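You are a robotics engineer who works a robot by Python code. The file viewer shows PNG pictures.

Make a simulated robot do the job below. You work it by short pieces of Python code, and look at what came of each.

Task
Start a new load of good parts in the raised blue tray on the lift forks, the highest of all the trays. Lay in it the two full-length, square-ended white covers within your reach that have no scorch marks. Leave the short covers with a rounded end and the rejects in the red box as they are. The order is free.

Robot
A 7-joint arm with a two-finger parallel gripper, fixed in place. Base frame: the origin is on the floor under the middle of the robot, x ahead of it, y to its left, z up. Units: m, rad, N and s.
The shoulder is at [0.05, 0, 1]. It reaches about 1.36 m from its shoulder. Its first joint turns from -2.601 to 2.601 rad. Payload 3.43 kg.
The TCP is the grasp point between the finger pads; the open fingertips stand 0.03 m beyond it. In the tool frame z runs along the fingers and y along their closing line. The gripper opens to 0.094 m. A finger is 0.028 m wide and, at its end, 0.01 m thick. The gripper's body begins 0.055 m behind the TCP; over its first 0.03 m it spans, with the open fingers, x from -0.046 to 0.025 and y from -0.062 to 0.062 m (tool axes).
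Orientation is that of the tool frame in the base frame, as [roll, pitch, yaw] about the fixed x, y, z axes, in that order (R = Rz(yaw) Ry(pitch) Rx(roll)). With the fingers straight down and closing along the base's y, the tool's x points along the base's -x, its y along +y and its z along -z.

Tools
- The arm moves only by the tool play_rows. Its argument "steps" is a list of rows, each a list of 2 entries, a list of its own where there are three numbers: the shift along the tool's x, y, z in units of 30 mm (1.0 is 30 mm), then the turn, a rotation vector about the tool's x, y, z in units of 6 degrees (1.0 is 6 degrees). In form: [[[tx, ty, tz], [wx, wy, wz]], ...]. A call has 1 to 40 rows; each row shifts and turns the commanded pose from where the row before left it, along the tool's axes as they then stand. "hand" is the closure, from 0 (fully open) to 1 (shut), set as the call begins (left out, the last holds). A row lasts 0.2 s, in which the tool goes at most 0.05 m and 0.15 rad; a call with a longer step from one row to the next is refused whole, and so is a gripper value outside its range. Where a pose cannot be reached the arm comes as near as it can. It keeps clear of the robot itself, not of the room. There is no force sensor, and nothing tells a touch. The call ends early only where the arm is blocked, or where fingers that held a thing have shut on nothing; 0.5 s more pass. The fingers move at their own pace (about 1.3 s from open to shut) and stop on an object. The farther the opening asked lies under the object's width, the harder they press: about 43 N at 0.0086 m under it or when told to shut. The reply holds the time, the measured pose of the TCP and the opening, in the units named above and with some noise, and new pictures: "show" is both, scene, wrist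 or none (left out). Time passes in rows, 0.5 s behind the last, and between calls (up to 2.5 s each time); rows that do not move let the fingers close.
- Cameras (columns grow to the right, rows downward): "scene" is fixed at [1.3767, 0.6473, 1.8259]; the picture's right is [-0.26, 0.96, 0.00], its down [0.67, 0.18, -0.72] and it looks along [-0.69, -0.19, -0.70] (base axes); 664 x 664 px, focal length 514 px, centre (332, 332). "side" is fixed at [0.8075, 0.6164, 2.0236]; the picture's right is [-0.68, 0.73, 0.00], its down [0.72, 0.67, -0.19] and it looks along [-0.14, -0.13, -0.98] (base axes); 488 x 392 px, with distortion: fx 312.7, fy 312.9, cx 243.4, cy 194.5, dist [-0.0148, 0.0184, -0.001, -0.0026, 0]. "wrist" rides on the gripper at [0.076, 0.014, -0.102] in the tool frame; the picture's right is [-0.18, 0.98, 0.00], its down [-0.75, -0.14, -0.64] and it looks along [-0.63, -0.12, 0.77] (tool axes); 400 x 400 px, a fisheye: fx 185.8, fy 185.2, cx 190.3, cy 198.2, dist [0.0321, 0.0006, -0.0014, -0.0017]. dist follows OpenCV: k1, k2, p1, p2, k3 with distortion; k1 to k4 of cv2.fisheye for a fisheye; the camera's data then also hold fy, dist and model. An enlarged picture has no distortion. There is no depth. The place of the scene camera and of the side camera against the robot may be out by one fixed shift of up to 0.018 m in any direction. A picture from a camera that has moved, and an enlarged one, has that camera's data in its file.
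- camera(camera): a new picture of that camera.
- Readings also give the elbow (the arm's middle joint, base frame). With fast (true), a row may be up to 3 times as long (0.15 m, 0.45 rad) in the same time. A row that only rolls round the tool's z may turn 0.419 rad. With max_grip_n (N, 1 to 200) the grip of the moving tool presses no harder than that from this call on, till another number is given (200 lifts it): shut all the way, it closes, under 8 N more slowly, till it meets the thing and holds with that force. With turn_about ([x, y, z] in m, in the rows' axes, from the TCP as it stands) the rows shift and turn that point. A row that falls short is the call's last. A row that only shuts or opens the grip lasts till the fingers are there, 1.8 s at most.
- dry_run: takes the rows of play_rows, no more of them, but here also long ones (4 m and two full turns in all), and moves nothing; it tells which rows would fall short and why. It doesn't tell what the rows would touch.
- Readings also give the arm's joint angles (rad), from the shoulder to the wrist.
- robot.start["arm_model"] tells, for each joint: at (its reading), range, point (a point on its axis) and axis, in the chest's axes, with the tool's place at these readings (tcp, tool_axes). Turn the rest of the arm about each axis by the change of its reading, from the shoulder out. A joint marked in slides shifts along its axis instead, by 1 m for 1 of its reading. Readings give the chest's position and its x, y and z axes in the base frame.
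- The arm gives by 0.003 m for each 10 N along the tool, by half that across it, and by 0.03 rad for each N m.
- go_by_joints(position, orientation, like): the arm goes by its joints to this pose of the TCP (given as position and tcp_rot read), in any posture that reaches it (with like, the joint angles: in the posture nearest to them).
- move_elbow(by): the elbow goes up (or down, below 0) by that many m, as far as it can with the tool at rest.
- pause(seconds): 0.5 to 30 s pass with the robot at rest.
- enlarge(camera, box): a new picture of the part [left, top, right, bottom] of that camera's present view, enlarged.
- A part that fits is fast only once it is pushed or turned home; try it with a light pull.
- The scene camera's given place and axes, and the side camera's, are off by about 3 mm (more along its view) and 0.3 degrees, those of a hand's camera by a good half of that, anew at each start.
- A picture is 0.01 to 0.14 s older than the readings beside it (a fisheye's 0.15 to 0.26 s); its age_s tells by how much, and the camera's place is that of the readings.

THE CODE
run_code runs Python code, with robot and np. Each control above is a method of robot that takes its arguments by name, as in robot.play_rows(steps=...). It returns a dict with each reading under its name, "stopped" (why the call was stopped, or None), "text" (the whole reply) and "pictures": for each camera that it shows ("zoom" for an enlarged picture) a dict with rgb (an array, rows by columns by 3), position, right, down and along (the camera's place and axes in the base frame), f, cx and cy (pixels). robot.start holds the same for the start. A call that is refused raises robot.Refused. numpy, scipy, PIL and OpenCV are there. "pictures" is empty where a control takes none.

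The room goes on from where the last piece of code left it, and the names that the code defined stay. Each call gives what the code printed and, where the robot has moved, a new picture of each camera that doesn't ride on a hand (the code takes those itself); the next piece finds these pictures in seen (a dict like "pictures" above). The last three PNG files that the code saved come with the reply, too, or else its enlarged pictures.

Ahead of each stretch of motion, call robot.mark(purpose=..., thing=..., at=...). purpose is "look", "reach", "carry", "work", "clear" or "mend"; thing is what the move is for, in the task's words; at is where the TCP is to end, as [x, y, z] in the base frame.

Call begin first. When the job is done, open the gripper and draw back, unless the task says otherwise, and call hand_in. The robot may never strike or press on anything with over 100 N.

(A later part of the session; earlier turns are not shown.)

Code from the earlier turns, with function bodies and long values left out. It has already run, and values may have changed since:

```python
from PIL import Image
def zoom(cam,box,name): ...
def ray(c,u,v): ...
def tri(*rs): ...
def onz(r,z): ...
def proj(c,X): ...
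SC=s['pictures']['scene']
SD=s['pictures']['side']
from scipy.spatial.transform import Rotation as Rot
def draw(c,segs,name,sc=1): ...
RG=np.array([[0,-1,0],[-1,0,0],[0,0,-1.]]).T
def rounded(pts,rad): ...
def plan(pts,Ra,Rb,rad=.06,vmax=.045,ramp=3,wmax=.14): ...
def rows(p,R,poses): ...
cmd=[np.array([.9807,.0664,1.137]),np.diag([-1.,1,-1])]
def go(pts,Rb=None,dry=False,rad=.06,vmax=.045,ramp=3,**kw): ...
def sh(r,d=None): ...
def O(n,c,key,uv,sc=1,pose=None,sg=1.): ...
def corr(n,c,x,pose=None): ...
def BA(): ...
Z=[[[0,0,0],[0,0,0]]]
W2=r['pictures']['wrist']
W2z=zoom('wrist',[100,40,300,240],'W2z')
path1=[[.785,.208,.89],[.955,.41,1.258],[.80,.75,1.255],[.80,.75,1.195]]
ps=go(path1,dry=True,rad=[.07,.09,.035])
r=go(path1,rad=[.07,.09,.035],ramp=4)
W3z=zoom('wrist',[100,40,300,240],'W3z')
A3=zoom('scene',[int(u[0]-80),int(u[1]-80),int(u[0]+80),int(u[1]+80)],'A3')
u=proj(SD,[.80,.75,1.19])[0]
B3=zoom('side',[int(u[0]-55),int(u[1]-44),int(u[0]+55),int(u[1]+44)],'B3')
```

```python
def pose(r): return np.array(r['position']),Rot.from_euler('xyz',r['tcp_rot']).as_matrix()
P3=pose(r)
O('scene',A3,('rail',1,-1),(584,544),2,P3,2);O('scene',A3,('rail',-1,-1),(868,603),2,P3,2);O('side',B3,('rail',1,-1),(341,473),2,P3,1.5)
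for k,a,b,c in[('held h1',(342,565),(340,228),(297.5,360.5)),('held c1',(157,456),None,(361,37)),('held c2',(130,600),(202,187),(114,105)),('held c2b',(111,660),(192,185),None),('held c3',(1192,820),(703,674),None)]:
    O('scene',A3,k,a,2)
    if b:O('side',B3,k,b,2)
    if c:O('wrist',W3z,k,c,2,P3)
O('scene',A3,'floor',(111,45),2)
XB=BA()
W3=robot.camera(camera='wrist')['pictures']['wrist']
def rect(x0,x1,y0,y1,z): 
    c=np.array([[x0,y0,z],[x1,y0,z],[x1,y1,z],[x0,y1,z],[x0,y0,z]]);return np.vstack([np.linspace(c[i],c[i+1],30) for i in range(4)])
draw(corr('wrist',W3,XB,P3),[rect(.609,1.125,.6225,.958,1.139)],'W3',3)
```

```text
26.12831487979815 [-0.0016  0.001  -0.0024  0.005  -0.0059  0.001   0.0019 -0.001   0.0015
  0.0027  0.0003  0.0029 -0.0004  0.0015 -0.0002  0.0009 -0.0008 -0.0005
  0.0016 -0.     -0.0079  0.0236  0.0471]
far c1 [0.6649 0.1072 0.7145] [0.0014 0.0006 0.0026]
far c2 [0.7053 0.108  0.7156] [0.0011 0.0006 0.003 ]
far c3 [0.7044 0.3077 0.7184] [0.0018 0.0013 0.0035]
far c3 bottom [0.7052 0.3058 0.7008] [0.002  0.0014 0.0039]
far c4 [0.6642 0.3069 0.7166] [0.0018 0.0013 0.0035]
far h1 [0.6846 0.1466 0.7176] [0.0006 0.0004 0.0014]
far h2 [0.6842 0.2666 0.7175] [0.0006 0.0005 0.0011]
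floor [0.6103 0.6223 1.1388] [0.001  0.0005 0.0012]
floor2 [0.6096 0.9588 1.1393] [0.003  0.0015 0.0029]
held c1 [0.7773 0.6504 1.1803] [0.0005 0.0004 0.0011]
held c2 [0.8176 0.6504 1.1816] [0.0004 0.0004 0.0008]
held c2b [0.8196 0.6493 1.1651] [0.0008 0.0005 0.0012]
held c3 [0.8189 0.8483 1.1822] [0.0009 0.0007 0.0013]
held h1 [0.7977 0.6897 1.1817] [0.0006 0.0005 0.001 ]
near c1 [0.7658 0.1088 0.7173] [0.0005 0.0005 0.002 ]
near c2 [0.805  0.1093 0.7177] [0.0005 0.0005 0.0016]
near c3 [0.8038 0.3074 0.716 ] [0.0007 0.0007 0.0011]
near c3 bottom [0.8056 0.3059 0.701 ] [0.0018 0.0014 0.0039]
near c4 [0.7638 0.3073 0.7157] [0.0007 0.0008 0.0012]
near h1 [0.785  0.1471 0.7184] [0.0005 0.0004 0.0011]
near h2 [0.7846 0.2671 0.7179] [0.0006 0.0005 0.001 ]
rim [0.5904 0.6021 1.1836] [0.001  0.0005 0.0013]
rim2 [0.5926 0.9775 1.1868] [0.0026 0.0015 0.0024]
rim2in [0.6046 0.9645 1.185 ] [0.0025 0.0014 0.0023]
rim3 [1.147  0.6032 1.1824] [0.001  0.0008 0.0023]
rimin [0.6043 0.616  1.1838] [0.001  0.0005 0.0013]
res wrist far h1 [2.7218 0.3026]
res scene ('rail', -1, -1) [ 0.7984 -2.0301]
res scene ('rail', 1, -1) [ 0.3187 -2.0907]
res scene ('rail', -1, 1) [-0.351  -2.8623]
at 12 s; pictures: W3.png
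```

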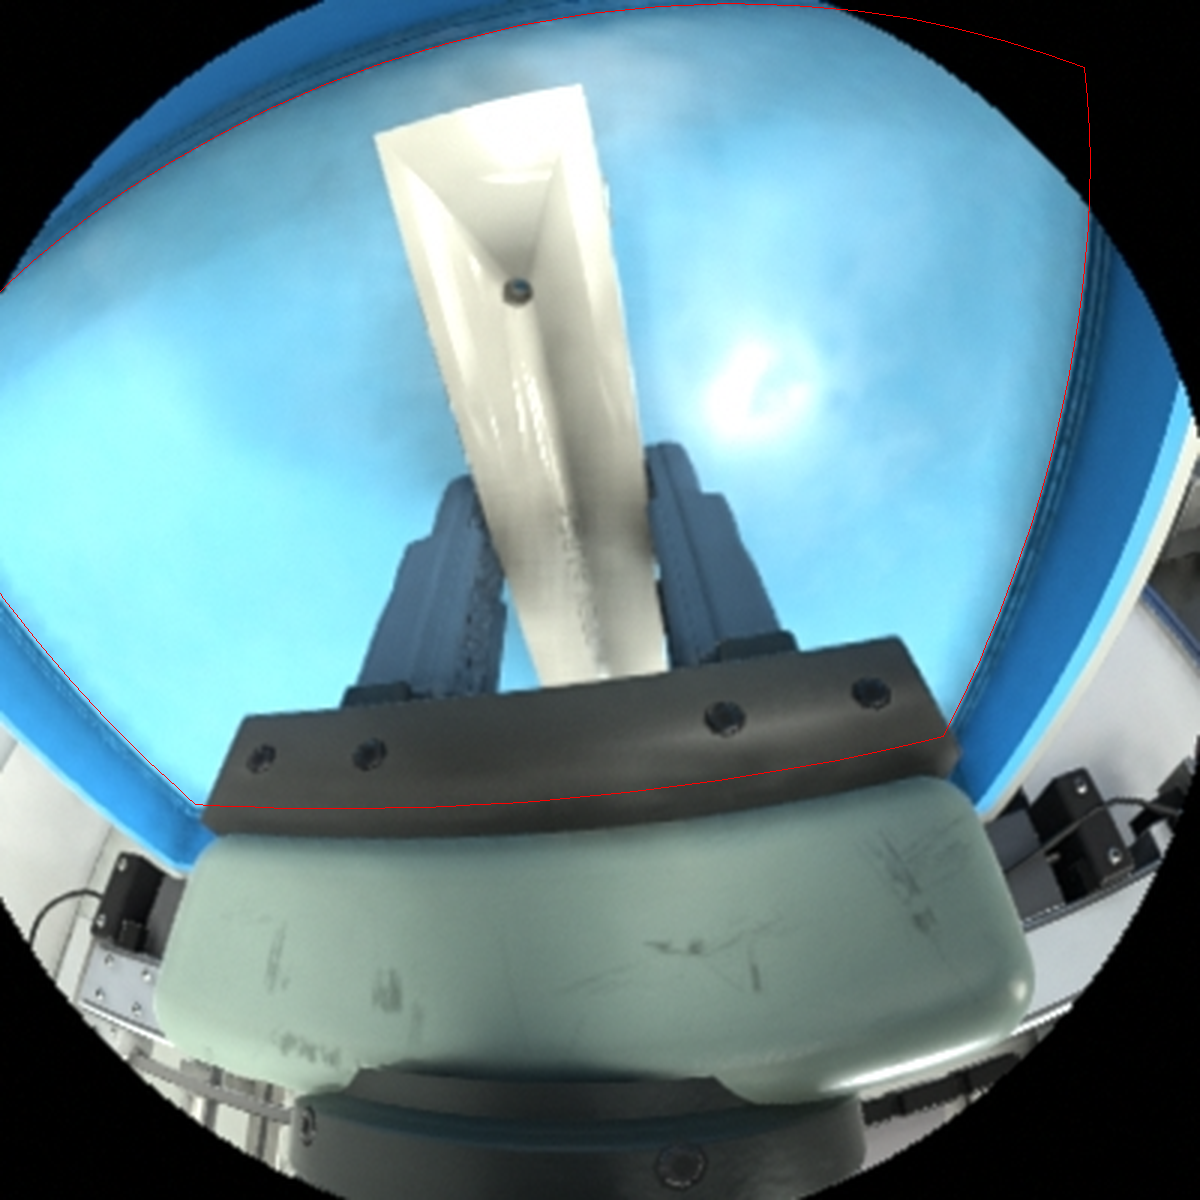

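```python
C1=zoom('scene',[240,385,351,496],'C1');C2=zoom('side',[180,155,262,221],'C2')
Image.fromarray(C2['rgb']).resize((976,784),Image.LANCZOS).save('C2.png')
C3=zoom('scene',[125,360,236,471],'C3')
```

```text
C1 (664, 664, 3) {'position': array([1.3767, 0.6473, 1.8259]), 'right': array([-0.2633,  0.9647,  0.    ]), 'down': array([ 0.673 ,  0.1837, -0.7165]), 'along': array([-0.6912, -0.1886, -0.6976]), 'f': 3072.1, 'cx': 550.3, 'cy': -317.0, 'age_s': 0.11}
C2 (392, 488, 3) {'position': array([0.8075, 0.6164, 2.0236]), 'right': array([-0.6832,  0.7302,  0.    ]), 'down': array([ 0.7164,  0.6703, -0.1934]), 'along': array([-0.1412, -0.1321, -0.9811]), 'f': 1857.6, 'cx': 376.7, 'cy': 234.3, 'age_s': 0.099}
C3 (664, 664, 3) {'position': array([1.3767, 0.6473, 1.8259]), 'right': array([-0.2633,  0.9647,  0.    ]), 'down': array([ 0.673 ,  0.1837, -0.7165]), 'along': array([-0.6912, -0.1886, -0.6976]), 'f': 3072.1, 'cx': 1238.3, 'cy': -167.5, 'age_s': 0.11}
at 12 s; pictures: C1.png, C2.png, C3.png
```

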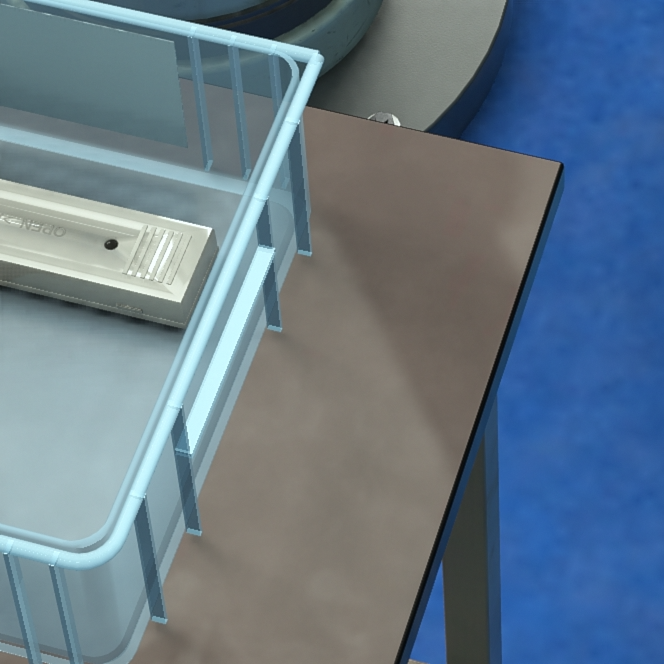

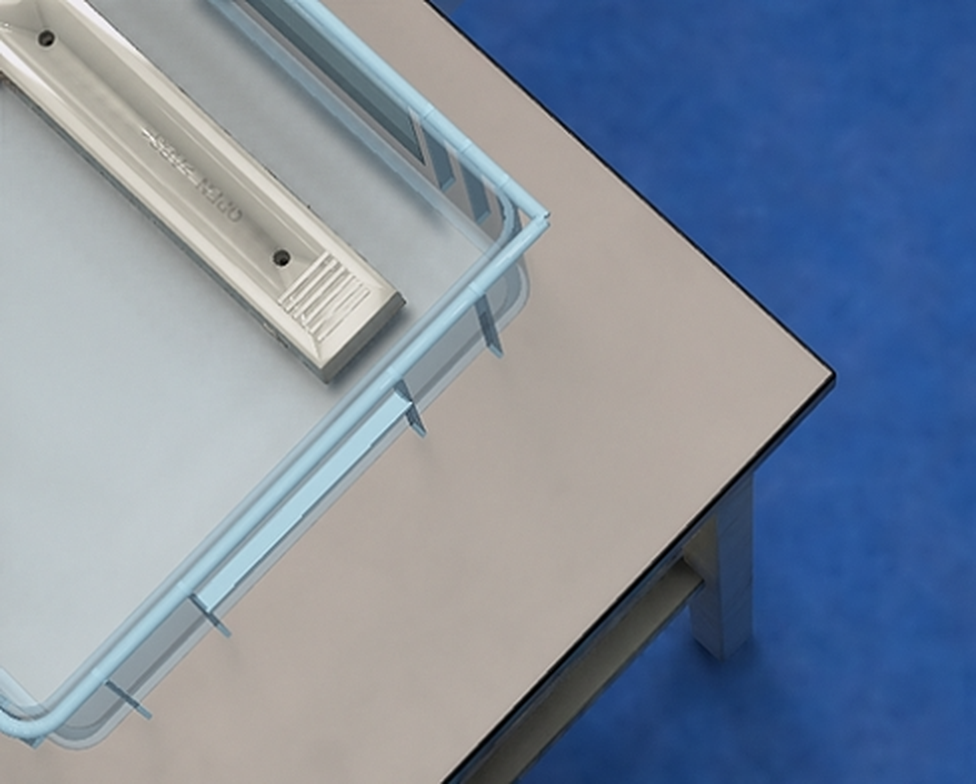

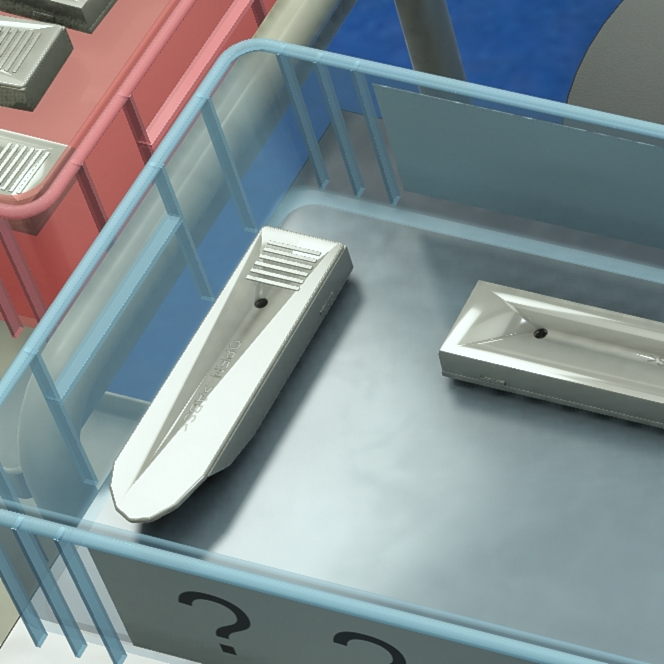

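```python
def t2(a,ua,b,ub,sa=1,sb=2): return tri(ray(corr('scene',a,XB),ua[0]/sa,ua[1]/sa),ray(corr('side',b,XB),ub[0]/sb,ub[1]/sb))
print('table',*t2(C1,(558,163),C2,(831,374)))
print('rim corner',*t2(C1,(320,55),C2,(547,217)))
print('rib',*t2(C1,(201,534),C2,(230,636)))
```

```text
table [0.576  0.4366 0.6956] [0.0004, 0.0004]
rim corner [0.6199 0.3434 0.795 ] [0.0004, 0.0004]
rib [0.7945 0.3463 0.699 ] [0.0, 0.0]
at 12 s; pictures: none, as the robot has not moved
```

```python
robot.mark(purpose='carry',thing='first full-length white cover, to the raised blue tray',at=[.80,.75,1.172])
r=go([[.80,.75,1.172]],vmax=.012,ramp=2)
W4z=zoom('wrist',[100,40,300,240],'W4z');Image.fromarray(W4z['rgb']).resize((800,800),Image.LANCZOS).save('W4z.png')
A4=zoom('scene',[408,305,568,465],'A4')
Image.fromarray(A4['rgb']).resize((1328,1328),Image.LANCZOS).save('A4.png')
```

```text
4 rows; cmd [0.8   0.75  1.172] stopped None
time_s: 12.7
position: [0.7991, 0.7492, 1.1723]
tcp_rot: [3.141, 0.0, -1.573]
grip_width: 0.0414
joint angles: [-0.785, 1.908, 0.312, 0.312, 0.0, -1.909, -0.784]
elbow: [0.7354, 0.6826, 1.3376]
joints allow a turn about the tool's z of: [3.665, -2.094]
chest position: [-0.0004, -0.0005, 0.9998]
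chest axes: [[1.0, 0.0, 0.0001], [0.0, 1.0, 0.0001], [-0.0001, -0.0001, 1.0]]
W4z (400, 400, 3) {'position': array([0.786 , 0.6736, 1.2735]), 'right': array([-0.9828,  0.1847,  0.0005]), 'down': array([0.142 , 0.7541, 0.6412]), 'along': array([ 0.118 ,  0.6302, -0.7674]), 'f': 249.6, 'cx': 174.8, 'cy': 330.5, 'age_s': 0.193}
A4 (664, 664, 3) {'position': array([1.3767, 0.6473, 1.8259]), 'right': array([-0.2633,  0.9647,  0.    ]), 'down': array([ 0.673 ,  0.1837, -0.7165]), 'along': array([-0.6912, -0.1886, -0.6976]), 'f': 2131.3, 'cx': -315.4, 'cy': 112.0, 'age_s': 0.108}
at 13 s; pictures: scene, side, W4z.png, A4.png
```

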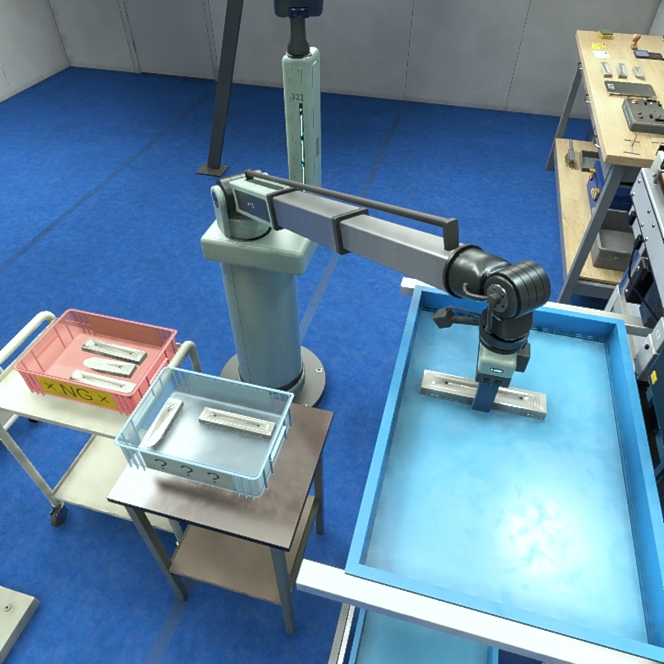

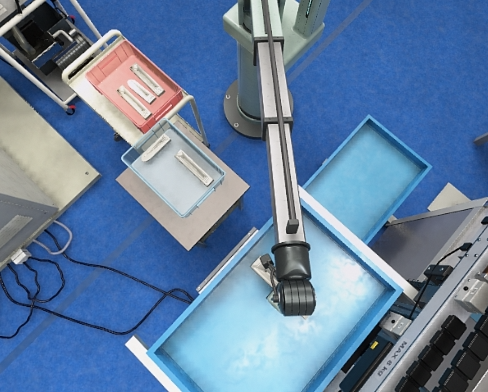

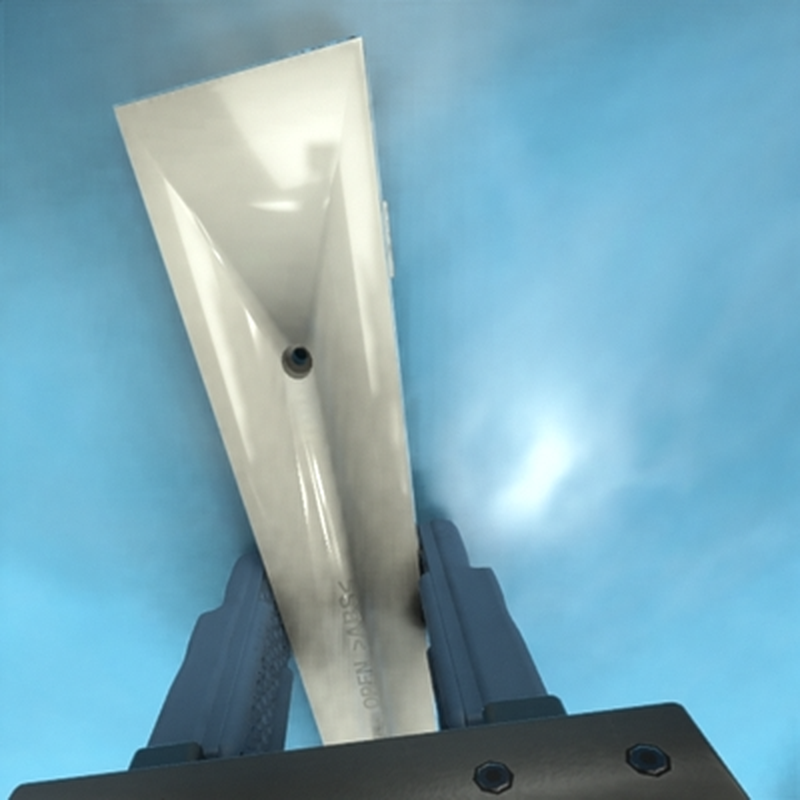

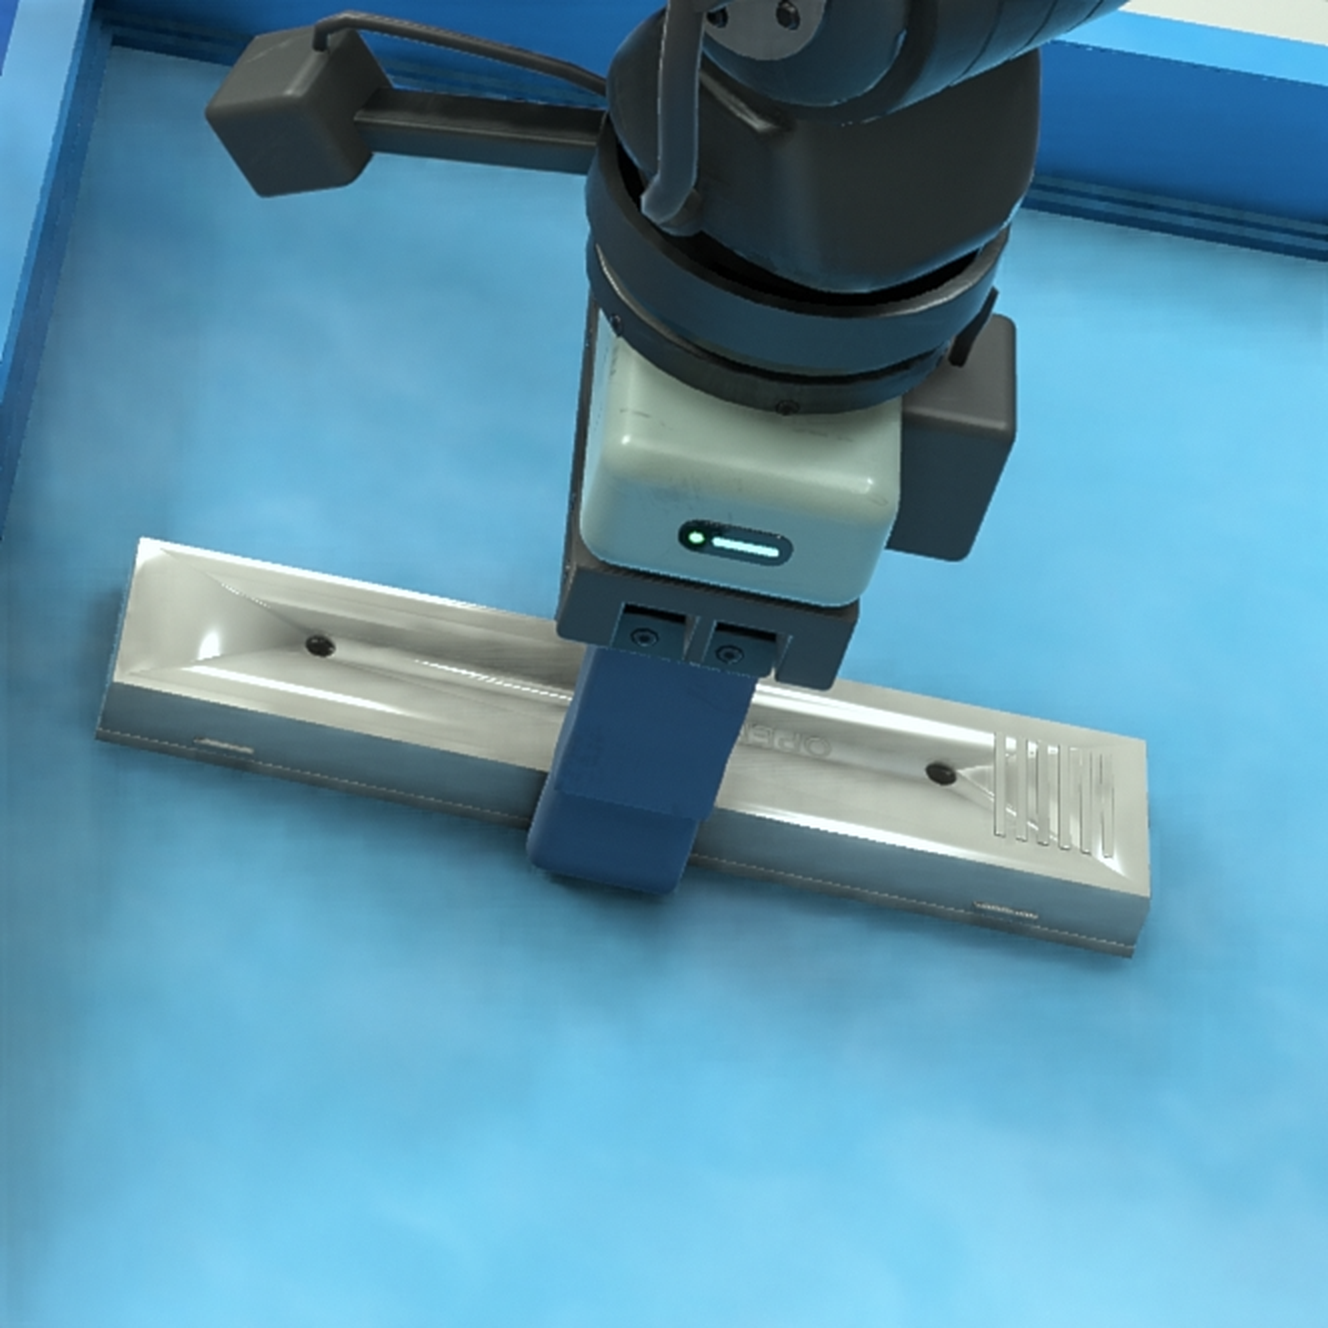

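```python
path2=[[.80,.75,1.254],[.925,.49,1.254],[.6855,.2075,.92],[.6855,.2075,.7345]]
ps=go(path2,dry=True,rad=[.035,.06,.07],ramp=4)
st=rows(cmd[0],cmd[1],ps)
assert 'every row is in reach' in robot.dry_run(steps=st)['text']
robot.mark(purpose='clear',thing='first full-length white cover',at=[.80,.75,1.172])
r=robot.play_rows(steps=Z,hand=.32);print(r['text'])
assert r['grip_width']>.058
W5z=zoom('wrist',[100,40,300,240],'W5z');Image.fromarray(W5z['rgb']).resize((800,800),Image.LANCZOS).save('W5z.png')
robot.mark(purpose='reach',thing='second full-length white cover',at=path2[-1])
r=go(path2,rad=[.035,.06,.07],ramp=4)
W6z=zoom('wrist',[100,40,300,240],'W6z');Image.fromarray(W6z['rgb']).resize((800,800),Image.LANCZOS).save('W6z.png')
A6=zoom('scene',[180,355,291,466],'A6')
```

```text
26 every row is in reach
time_s: 13.7
position: [0.7991, 0.7509, 1.1718]
tcp_rot: [3.141, 0.0, -1.573]
grip_width: 0.0641
joint angles: [-0.785, 1.908, 0.312, 0.312, 0.0, -1.908, -0.784]
elbow: [0.7301, 0.6808, 1.3361]
joints allow a turn about the tool's z of: [3.665, -2.094]
chest position: [-0.0003, -0.0005, 0.9998]
chest axes: [[1.0, 0.0, 0.0], [0.0, 1.0, 0.0], [0.0, 0.0, 1.0]]
W5z (400, 400, 3) {'position': array([0.7863, 0.6728, 1.2734]), 'right': array([-0.9827,  0.1854, -0.0007]), 'down': array([0.1417, 0.7535, 0.6419]), 'along': array([ 0.1196,  0.6307, -0.7667]), 'f': 249.6, 'cx': 174.8, 'cy': 330.5, 'age_s': 0.192}
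26 rows; cmd [0.6855 0.2075 0.7345] stopped None
time_s: 19.3
position: [0.6878, 0.2067, 0.7324]
tcp_rot: [3.141, 0.0, -1.573]
grip_width: 0.0641
joint angles: [-0.312, 1.473, 0.087, 0.087, 0.0, -1.473, -1.257]
elbow: [0.5922, 0.1768, 0.9416]
joints allow a turn about the tool's z of: [4.189, -1.745]
chest position: [-0.0004, -0.0005, 0.9998]
chest axes: [[1.0, 0.0, 0.0001], [0.0, 1.0, 0.0], [-0.0001, 0.0, 1.0]]
W6z (400, 400, 3) {'position': array([0.6755, 0.1299, 0.8354]), 'right': array([-0.9825,  0.1861, -0.001 ]), 'down': array([0.142 , 0.7535, 0.642 ]), 'along': array([ 0.1202,  0.6306, -0.7667]), 'f': 249.6, 'cx': 174.8, 'cy': 330.5, 'age_s': 0.185}
A6 (664, 664, 3) {'position': array([1.3767, 0.6473, 1.8259]), 'right': array([-0.2633,  0.9647,  0.    ]), 'down': array([ 0.673 ,  0.1837, -0.7165]), 'along': array([-0.6912, -0.1886, -0.6976]), 'f': 3072.1, 'cx': 909.3, 'cy': -137.6, 'age_s': 0.101}
at 19 s; pictures: scene, side, W5z.png, W6z.png, A6.png
```

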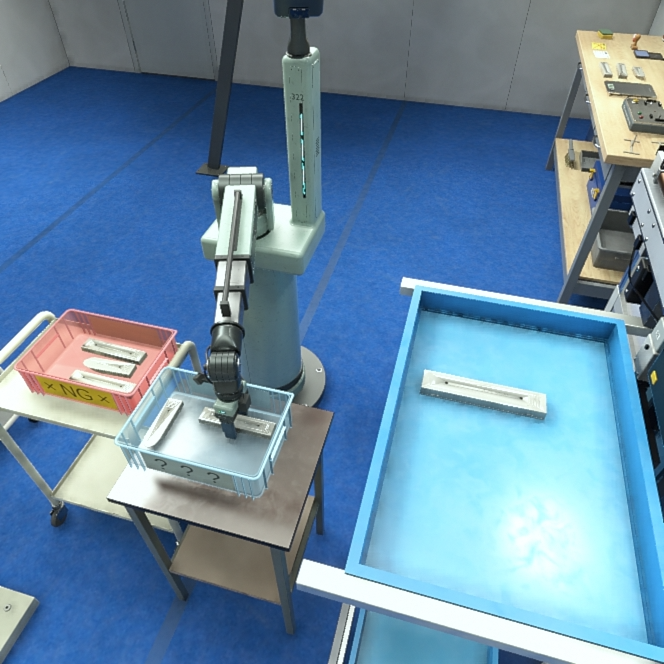

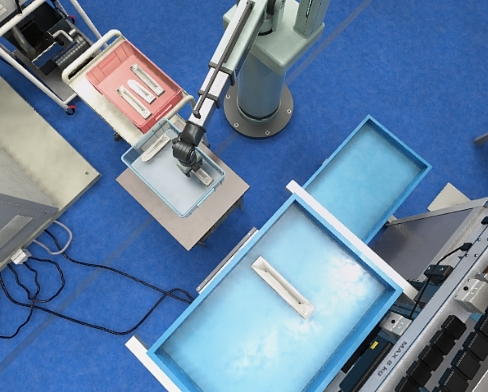

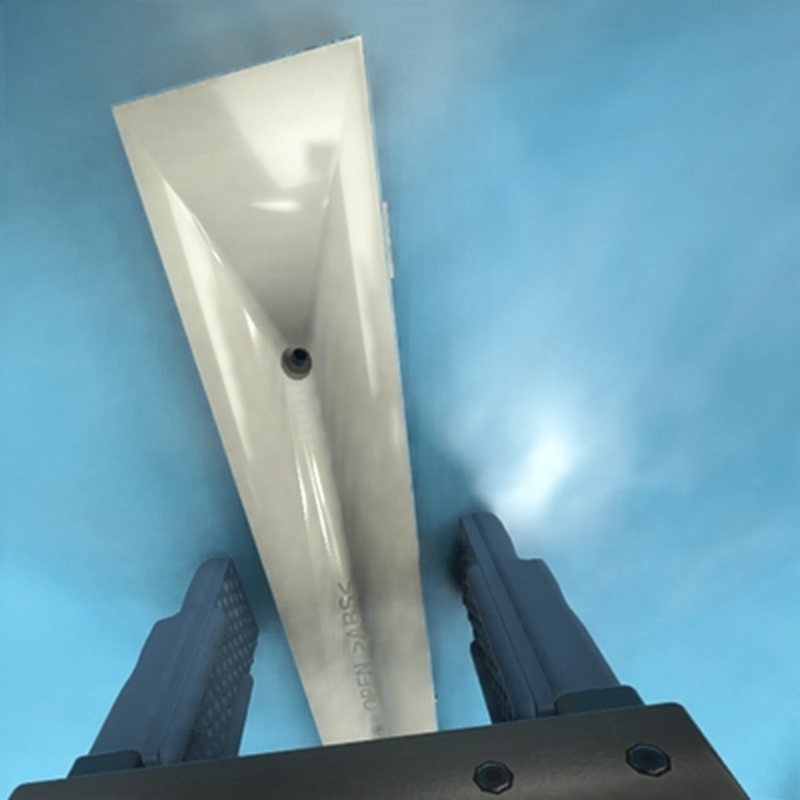

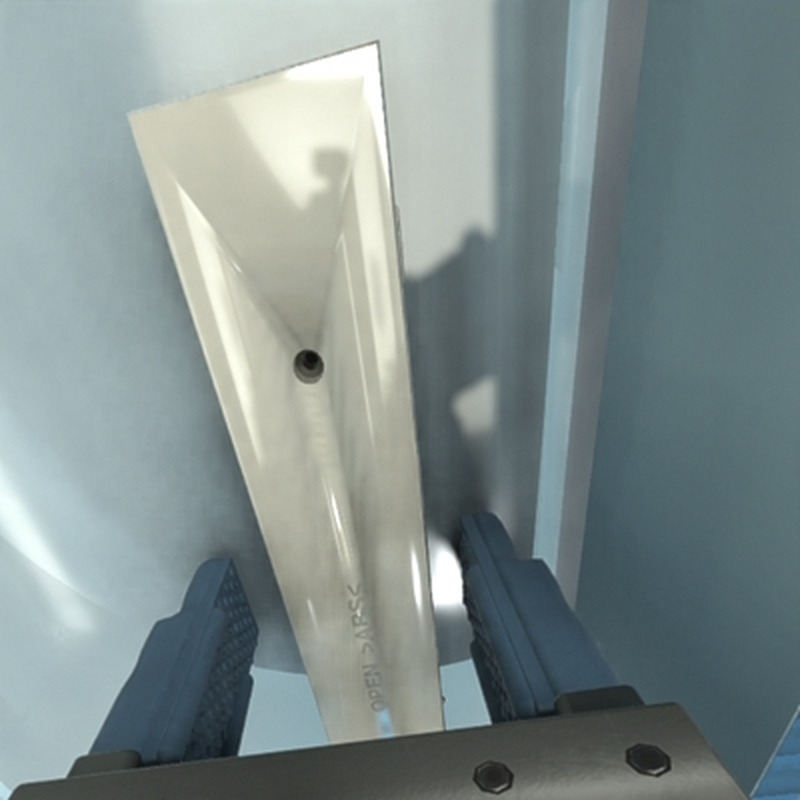

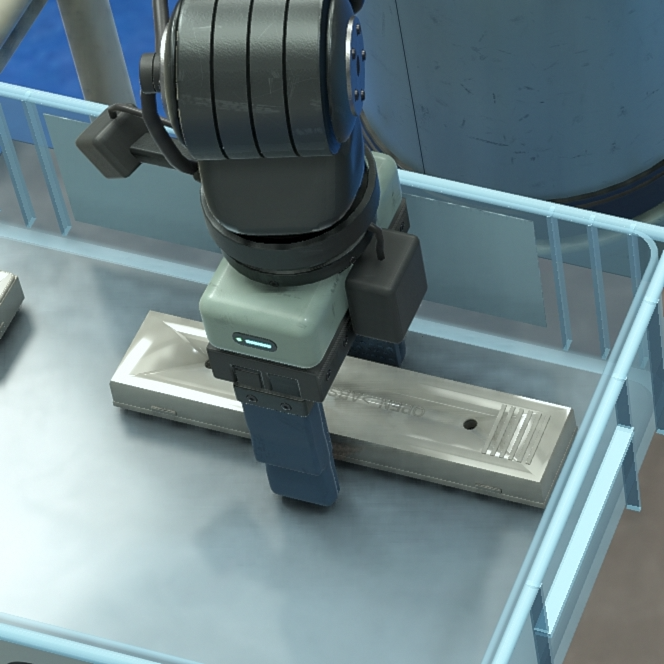

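```python
path3=[[.6855,.2075,.89],[.955,.41,1.258],[.85,.615,1.256],[.72,.75,1.255],[.72,.75,1.172]]
RAD=[.07,.09,.08,.035]
ps=plan([cmd[0]]+path3[:-1]+[[.72,.75,1.179]],RG,RG,RAD,.045,4)
ps+=[(np.array([.72,.75,1.174]),RG),(np.array([.72,.75,1.172]),RG)]
st=rows(cmd[0],cmd[1],ps); t=robot.dry_run(steps=st)['text'];print(len(st),t)
assert 'every row is in reach' in t
cl=[p[2]-.035-1.184 for p,_ in ps if p[1]+.1>.58 and p[1]-.1<.63];print('min rim clearance',min(cl));assert min(cl)>.025
r=robot.play_rows(steps=Z,hand=1,max_grip_n=25);print(r['text'])
assert .037<r['grip_width']<.045
W7z=zoom('wrist',[100,40,300,240],'W7z');Image.fromarray(W7z['rgb']).resize((800,800),Image.LANCZOS).save('W7z.png')
robot.mark(purpose='carry',thing='second full-length white cover, to the raised blue tray',at=[.72,.75,1.172])
r=robot.play_rows(steps=st);cmd[0],cmd[1]=ps[-1];print(r['stopped'],r['text'])
W8z=zoom('wrist',[100,40,300,240],'W8z');Image.fromarray(W8z['rgb']).resize((800,800),Image.LANCZOS).save('W8z.png')
A8=zoom('scene',[408,280,568,440],'A8')
Image.fromarray(A8['rgb']).resize((1328,1328),Image.LANCZOS).save('A8.png')
```

```text
30 every row is in reach
min rim clearance 0.03626207336542775
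time_s: 20.9
position: [0.6877, 0.2067, 0.7324]
tcp_rot: [3.141, 0.0, -1.573]
grip_width: 0.0413
joint angles: [-0.314, 1.473, 0.087, 0.087, 0.0, -1.473, -1.257]
elbow: [0.5922, 0.1768, 0.9416]
joints allow a turn about the tool's z of: [4.189, -1.745]
chest position: [-0.0004, -0.0005, 0.9998]
chest axes: [[1.0, 0.0, 0.0001], [0.0, 1.0, 0.0], [-0.0001, 0.0, 1.0]]
W7z (400, 400, 3) {'position': array([0.6754, 0.1299, 0.8354]), 'right': array([-0.9825,  0.186 , -0.001 ]), 'down': array([0.142 , 0.7537, 0.6417]), 'along': array([ 0.1201,  0.6304, -0.7669]), 'f': 249.6, 'cx': 174.8, 'cy': 330.5, 'age_s': 0.183}
None time_s: 27.2
position: [0.7202, 0.7491, 1.1722]
tcp_rot: [3.141, 0.0, -1.573]
grip_width: 0.0413
joint angles: [-0.841, 1.925, 0.286, 0.286, 0.0, -1.925, -0.728]
elbow: [0.6549, 0.6794, 1.3368]
joints allow a turn about the tool's z of: [3.665, -2.269]
chest position: [-0.0003, -0.0005, 0.9998]
chest axes: [[1.0, 0.0, 0.0], [0.0, 1.0, 0.0], [0.0, 0.0, 1.0]]
W8z (400, 400, 3) {'position': array([0.7057, 0.6733, 1.274 ]), 'right': array([-0.9828,  0.1847,  0.0002]), 'down': array([0.1419, 0.7542, 0.6412]), 'along': array([ 0.1183,  0.6301, -0.7674]), 'f': 249.6, 'cx': 174.8, 'cy': 330.5, 'age_s': 0.176}
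A8 (664, 664, 3) {'position': array([1.3767, 0.6473, 1.8259]), 'right': array([-0.2633,  0.9647,  0.    ]), 'down': array([ 0.673 ,  0.1837, -0.7165]), 'along': array([-0.6912, -0.1886, -0.6976]), 'f': 2131.3, 'cx': -315.4, 'cy': 215.8, 'age_s': 0.125}
at 27 s; pictures: scene, side, W7z.png, W8z.png, A8.png
```

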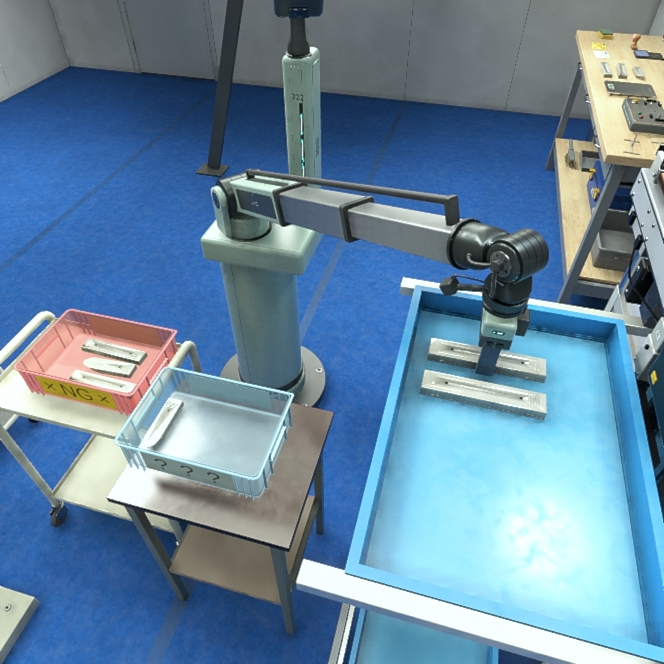

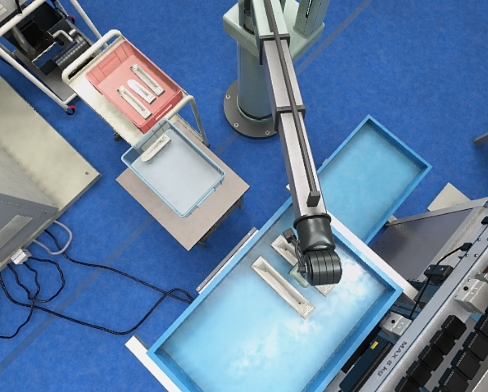

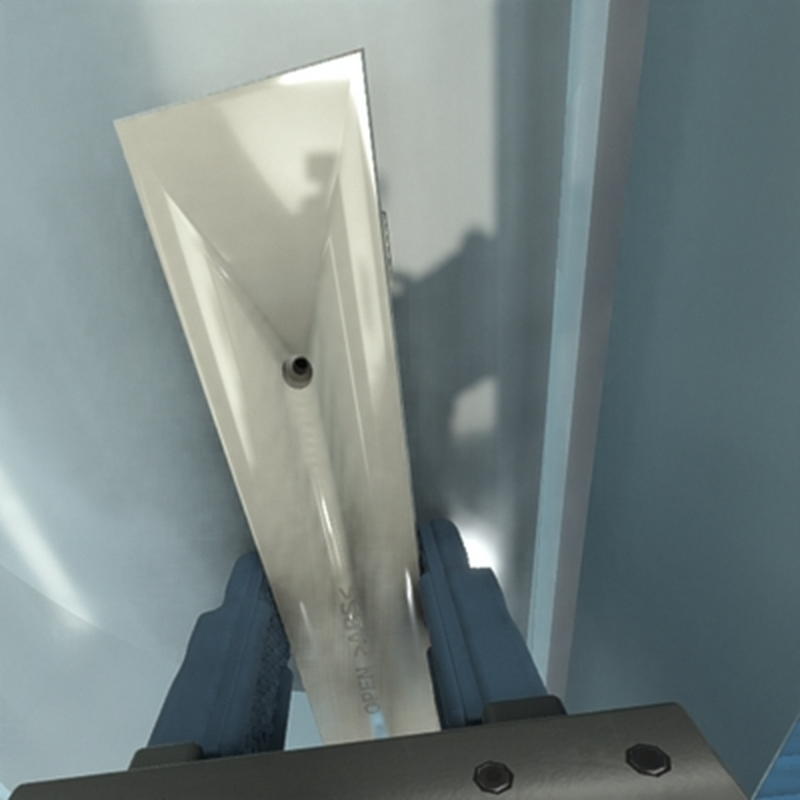

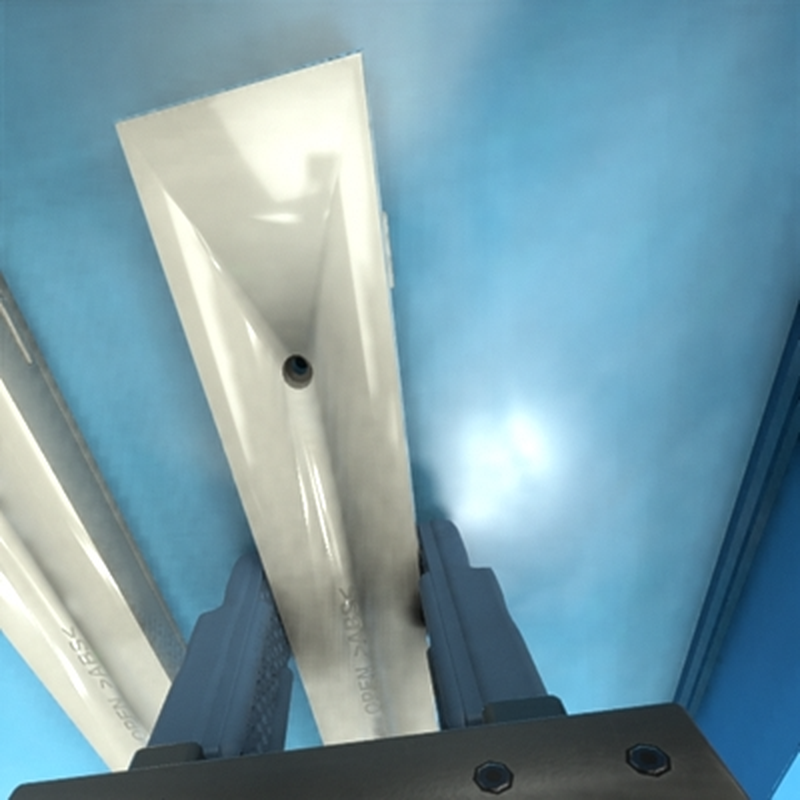

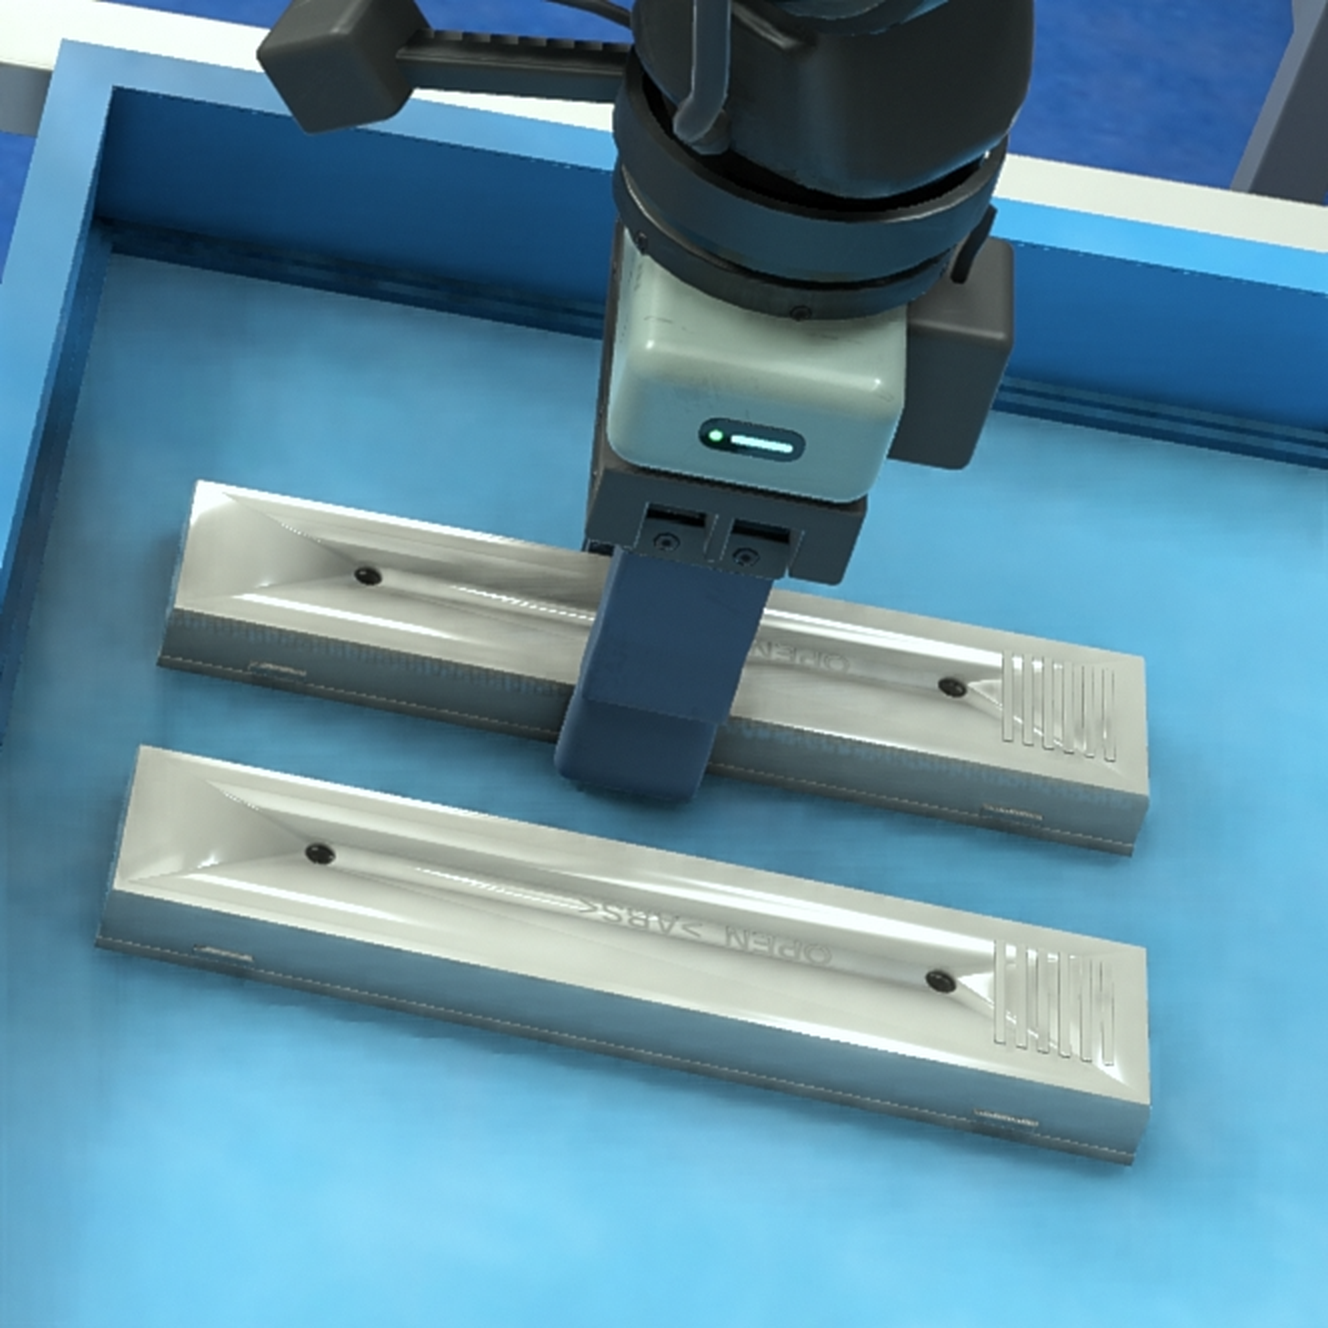

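```python
t=robot.dry_run(steps=rows(cmd[0],cmd[1],[(np.array(p),RG) for p in([.72,.75,1.255],[.84,.63,1.258],[.93,.48,1.258])]))['text'];print(t);assert 'every row is in reach' in t
robot.mark(purpose='clear',thing='second full-length white cover',at=[.93,.48,1.258])
r=robot.play_rows(steps=Z,hand=.32);print(r['grip_width']);assert r['grip_width']>.058
r=go([[.72,.75,1.255]],vmax=.04,ramp=2)
r=go([[.84,.63,1.258],[.93,.48,1.258]],rad=.1,hand=0)
F1=zoom('scene',[395,280,575,460],'F1')
F2=zoom('side',[230,190,370,330],'F2');Image.fromarray(F2['rgb']).resize((976,784),Image.LANCZOS).save('F2.png')
F3=zoom('scene',[10,270,310,570],'F3')
```

```text
every row is in reach
0.0645
4 rows; cmd [0.72  0.75  1.255] stopped None
time_s: 29.4
position: [0.7207, 0.7509, 1.2525]
tcp_rot: [3.141, 0.0, -1.573]
grip_width: 0.0645
joint angles: [-0.841, 1.995, 0.302, 0.302, 0.0, -1.995, -0.728]
elbow: [0.6593, 0.6829, 1.4111]
joints allow a turn about the tool's z of: [0.0, -2.269]
chest position: [-0.0003, -0.0005, 0.9998]
chest axes: [[1.0, 0.0, 0.0], [0.0, 1.0, 0.0], [0.0, 0.0, 1.0]]
10 rows; cmd [0.93  0.48  1.258] stopped None
time_s: 32.4
position: [0.9302, 0.4804, 1.2576]
tcp_rot: [3.141, 0.0, -1.573]
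grip_width: 0.0941
joint angles: [-0.501, 1.998, 0.3, 0.3, 0.0, -2.0, -1.068]
elbow: [0.8461, 0.4375, 1.4146]
joints allow a turn about the tool's z of: [0.349, -1.92]
chest position: [-0.0003, -0.0005, 0.9998]
chest axes: [[1.0, 0.0, 0.0], [0.0, 1.0, 0.0], [0.0, 0.0, 1.0]]
F1 (664, 664, 3) {'position': array([1.3767, 0.6473, 1.8259]), 'right': array([-0.2633,  0.9647,  0.    ]), 'down': array([ 0.673 ,  0.1837, -0.7165]), 'along': array([-0.6912, -0.1886, -0.6976]), 'f': 1894.5, 'cx': -232.4, 'cy': 191.8, 'age_s': 0.118}
F2 (392, 488, 3) {'position': array([0.8075, 0.6164, 2.0236]), 'right': array([-0.6832,  0.7302,  0.    ]), 'down': array([ 0.7164,  0.6703, -0.1934]), 'along': array([-0.1412, -0.1321, -0.9811]), 'f': 869.9, 'cx': 84.9, 'cy': 12.4, 'age_s': 0.108}
F3 (664, 664, 3) {'position': array([1.3767, 0.6473, 1.8259]), 'right': array([-0.2633,  0.9647,  0.    ]), 'down': array([ 0.673 ,  0.1837, -0.7165]), 'along': array([-0.6912, -0.1886, -0.6976]), 'f': 1136.7, 'cx': 712.7, 'cy': 137.2, 'age_s': 0.118}
at 32 s; pictures: scene, side, F1.png, F2.png, F3.png
```

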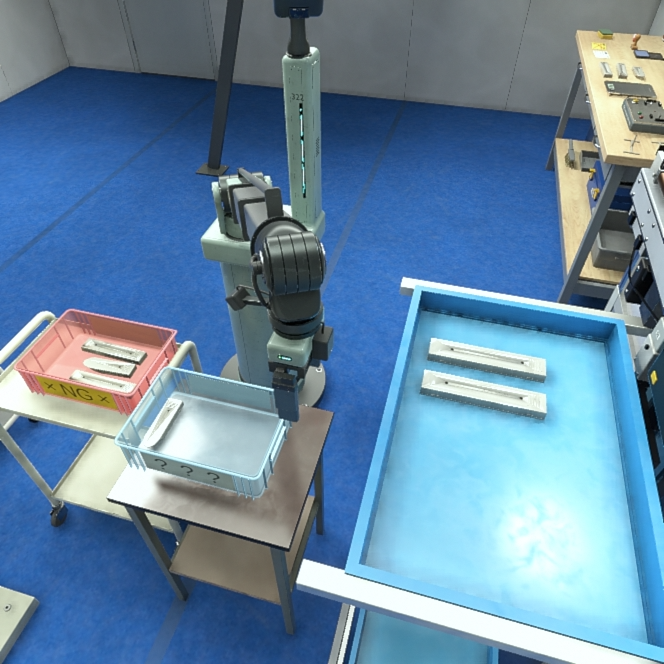

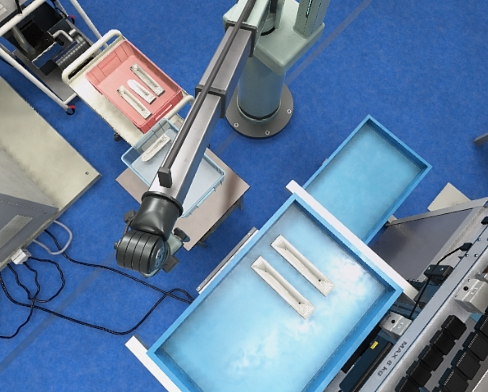

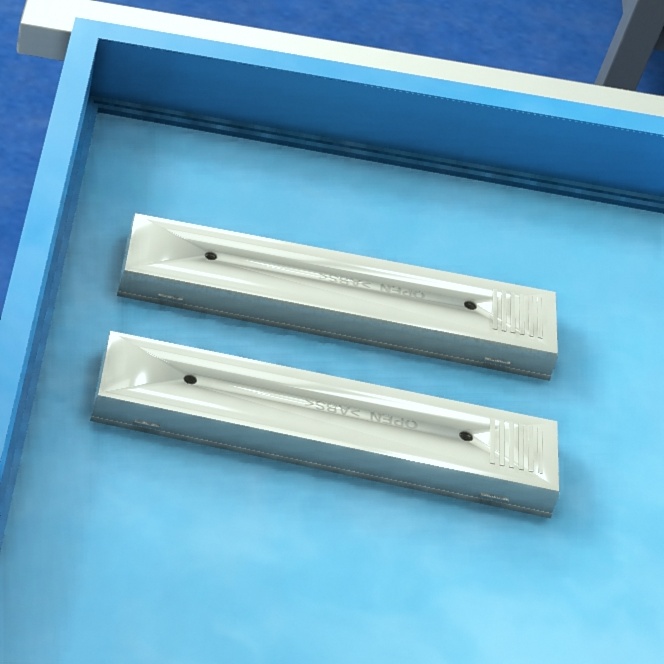

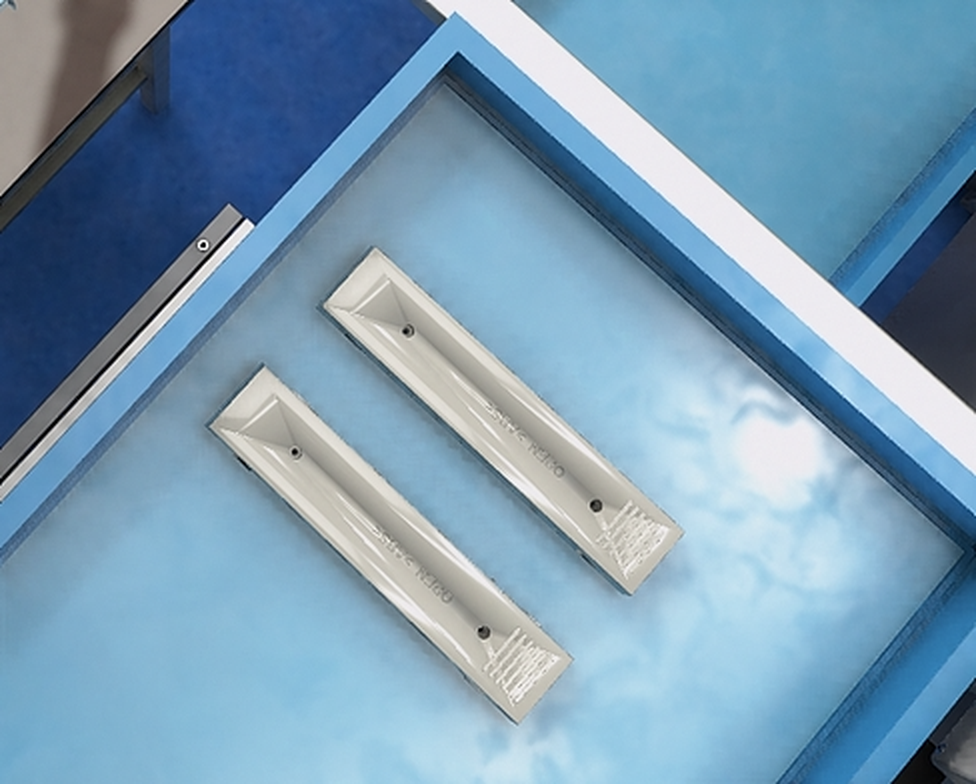

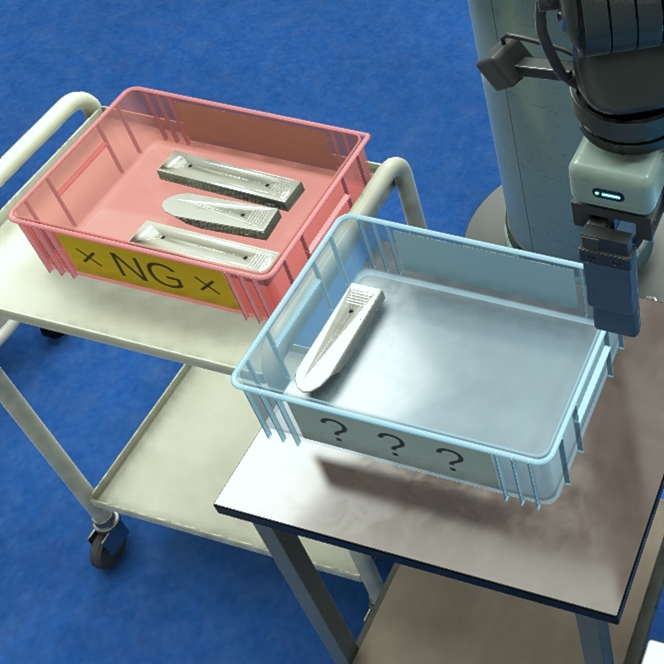

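Request:
hand_in()

```text
Handed in.
```

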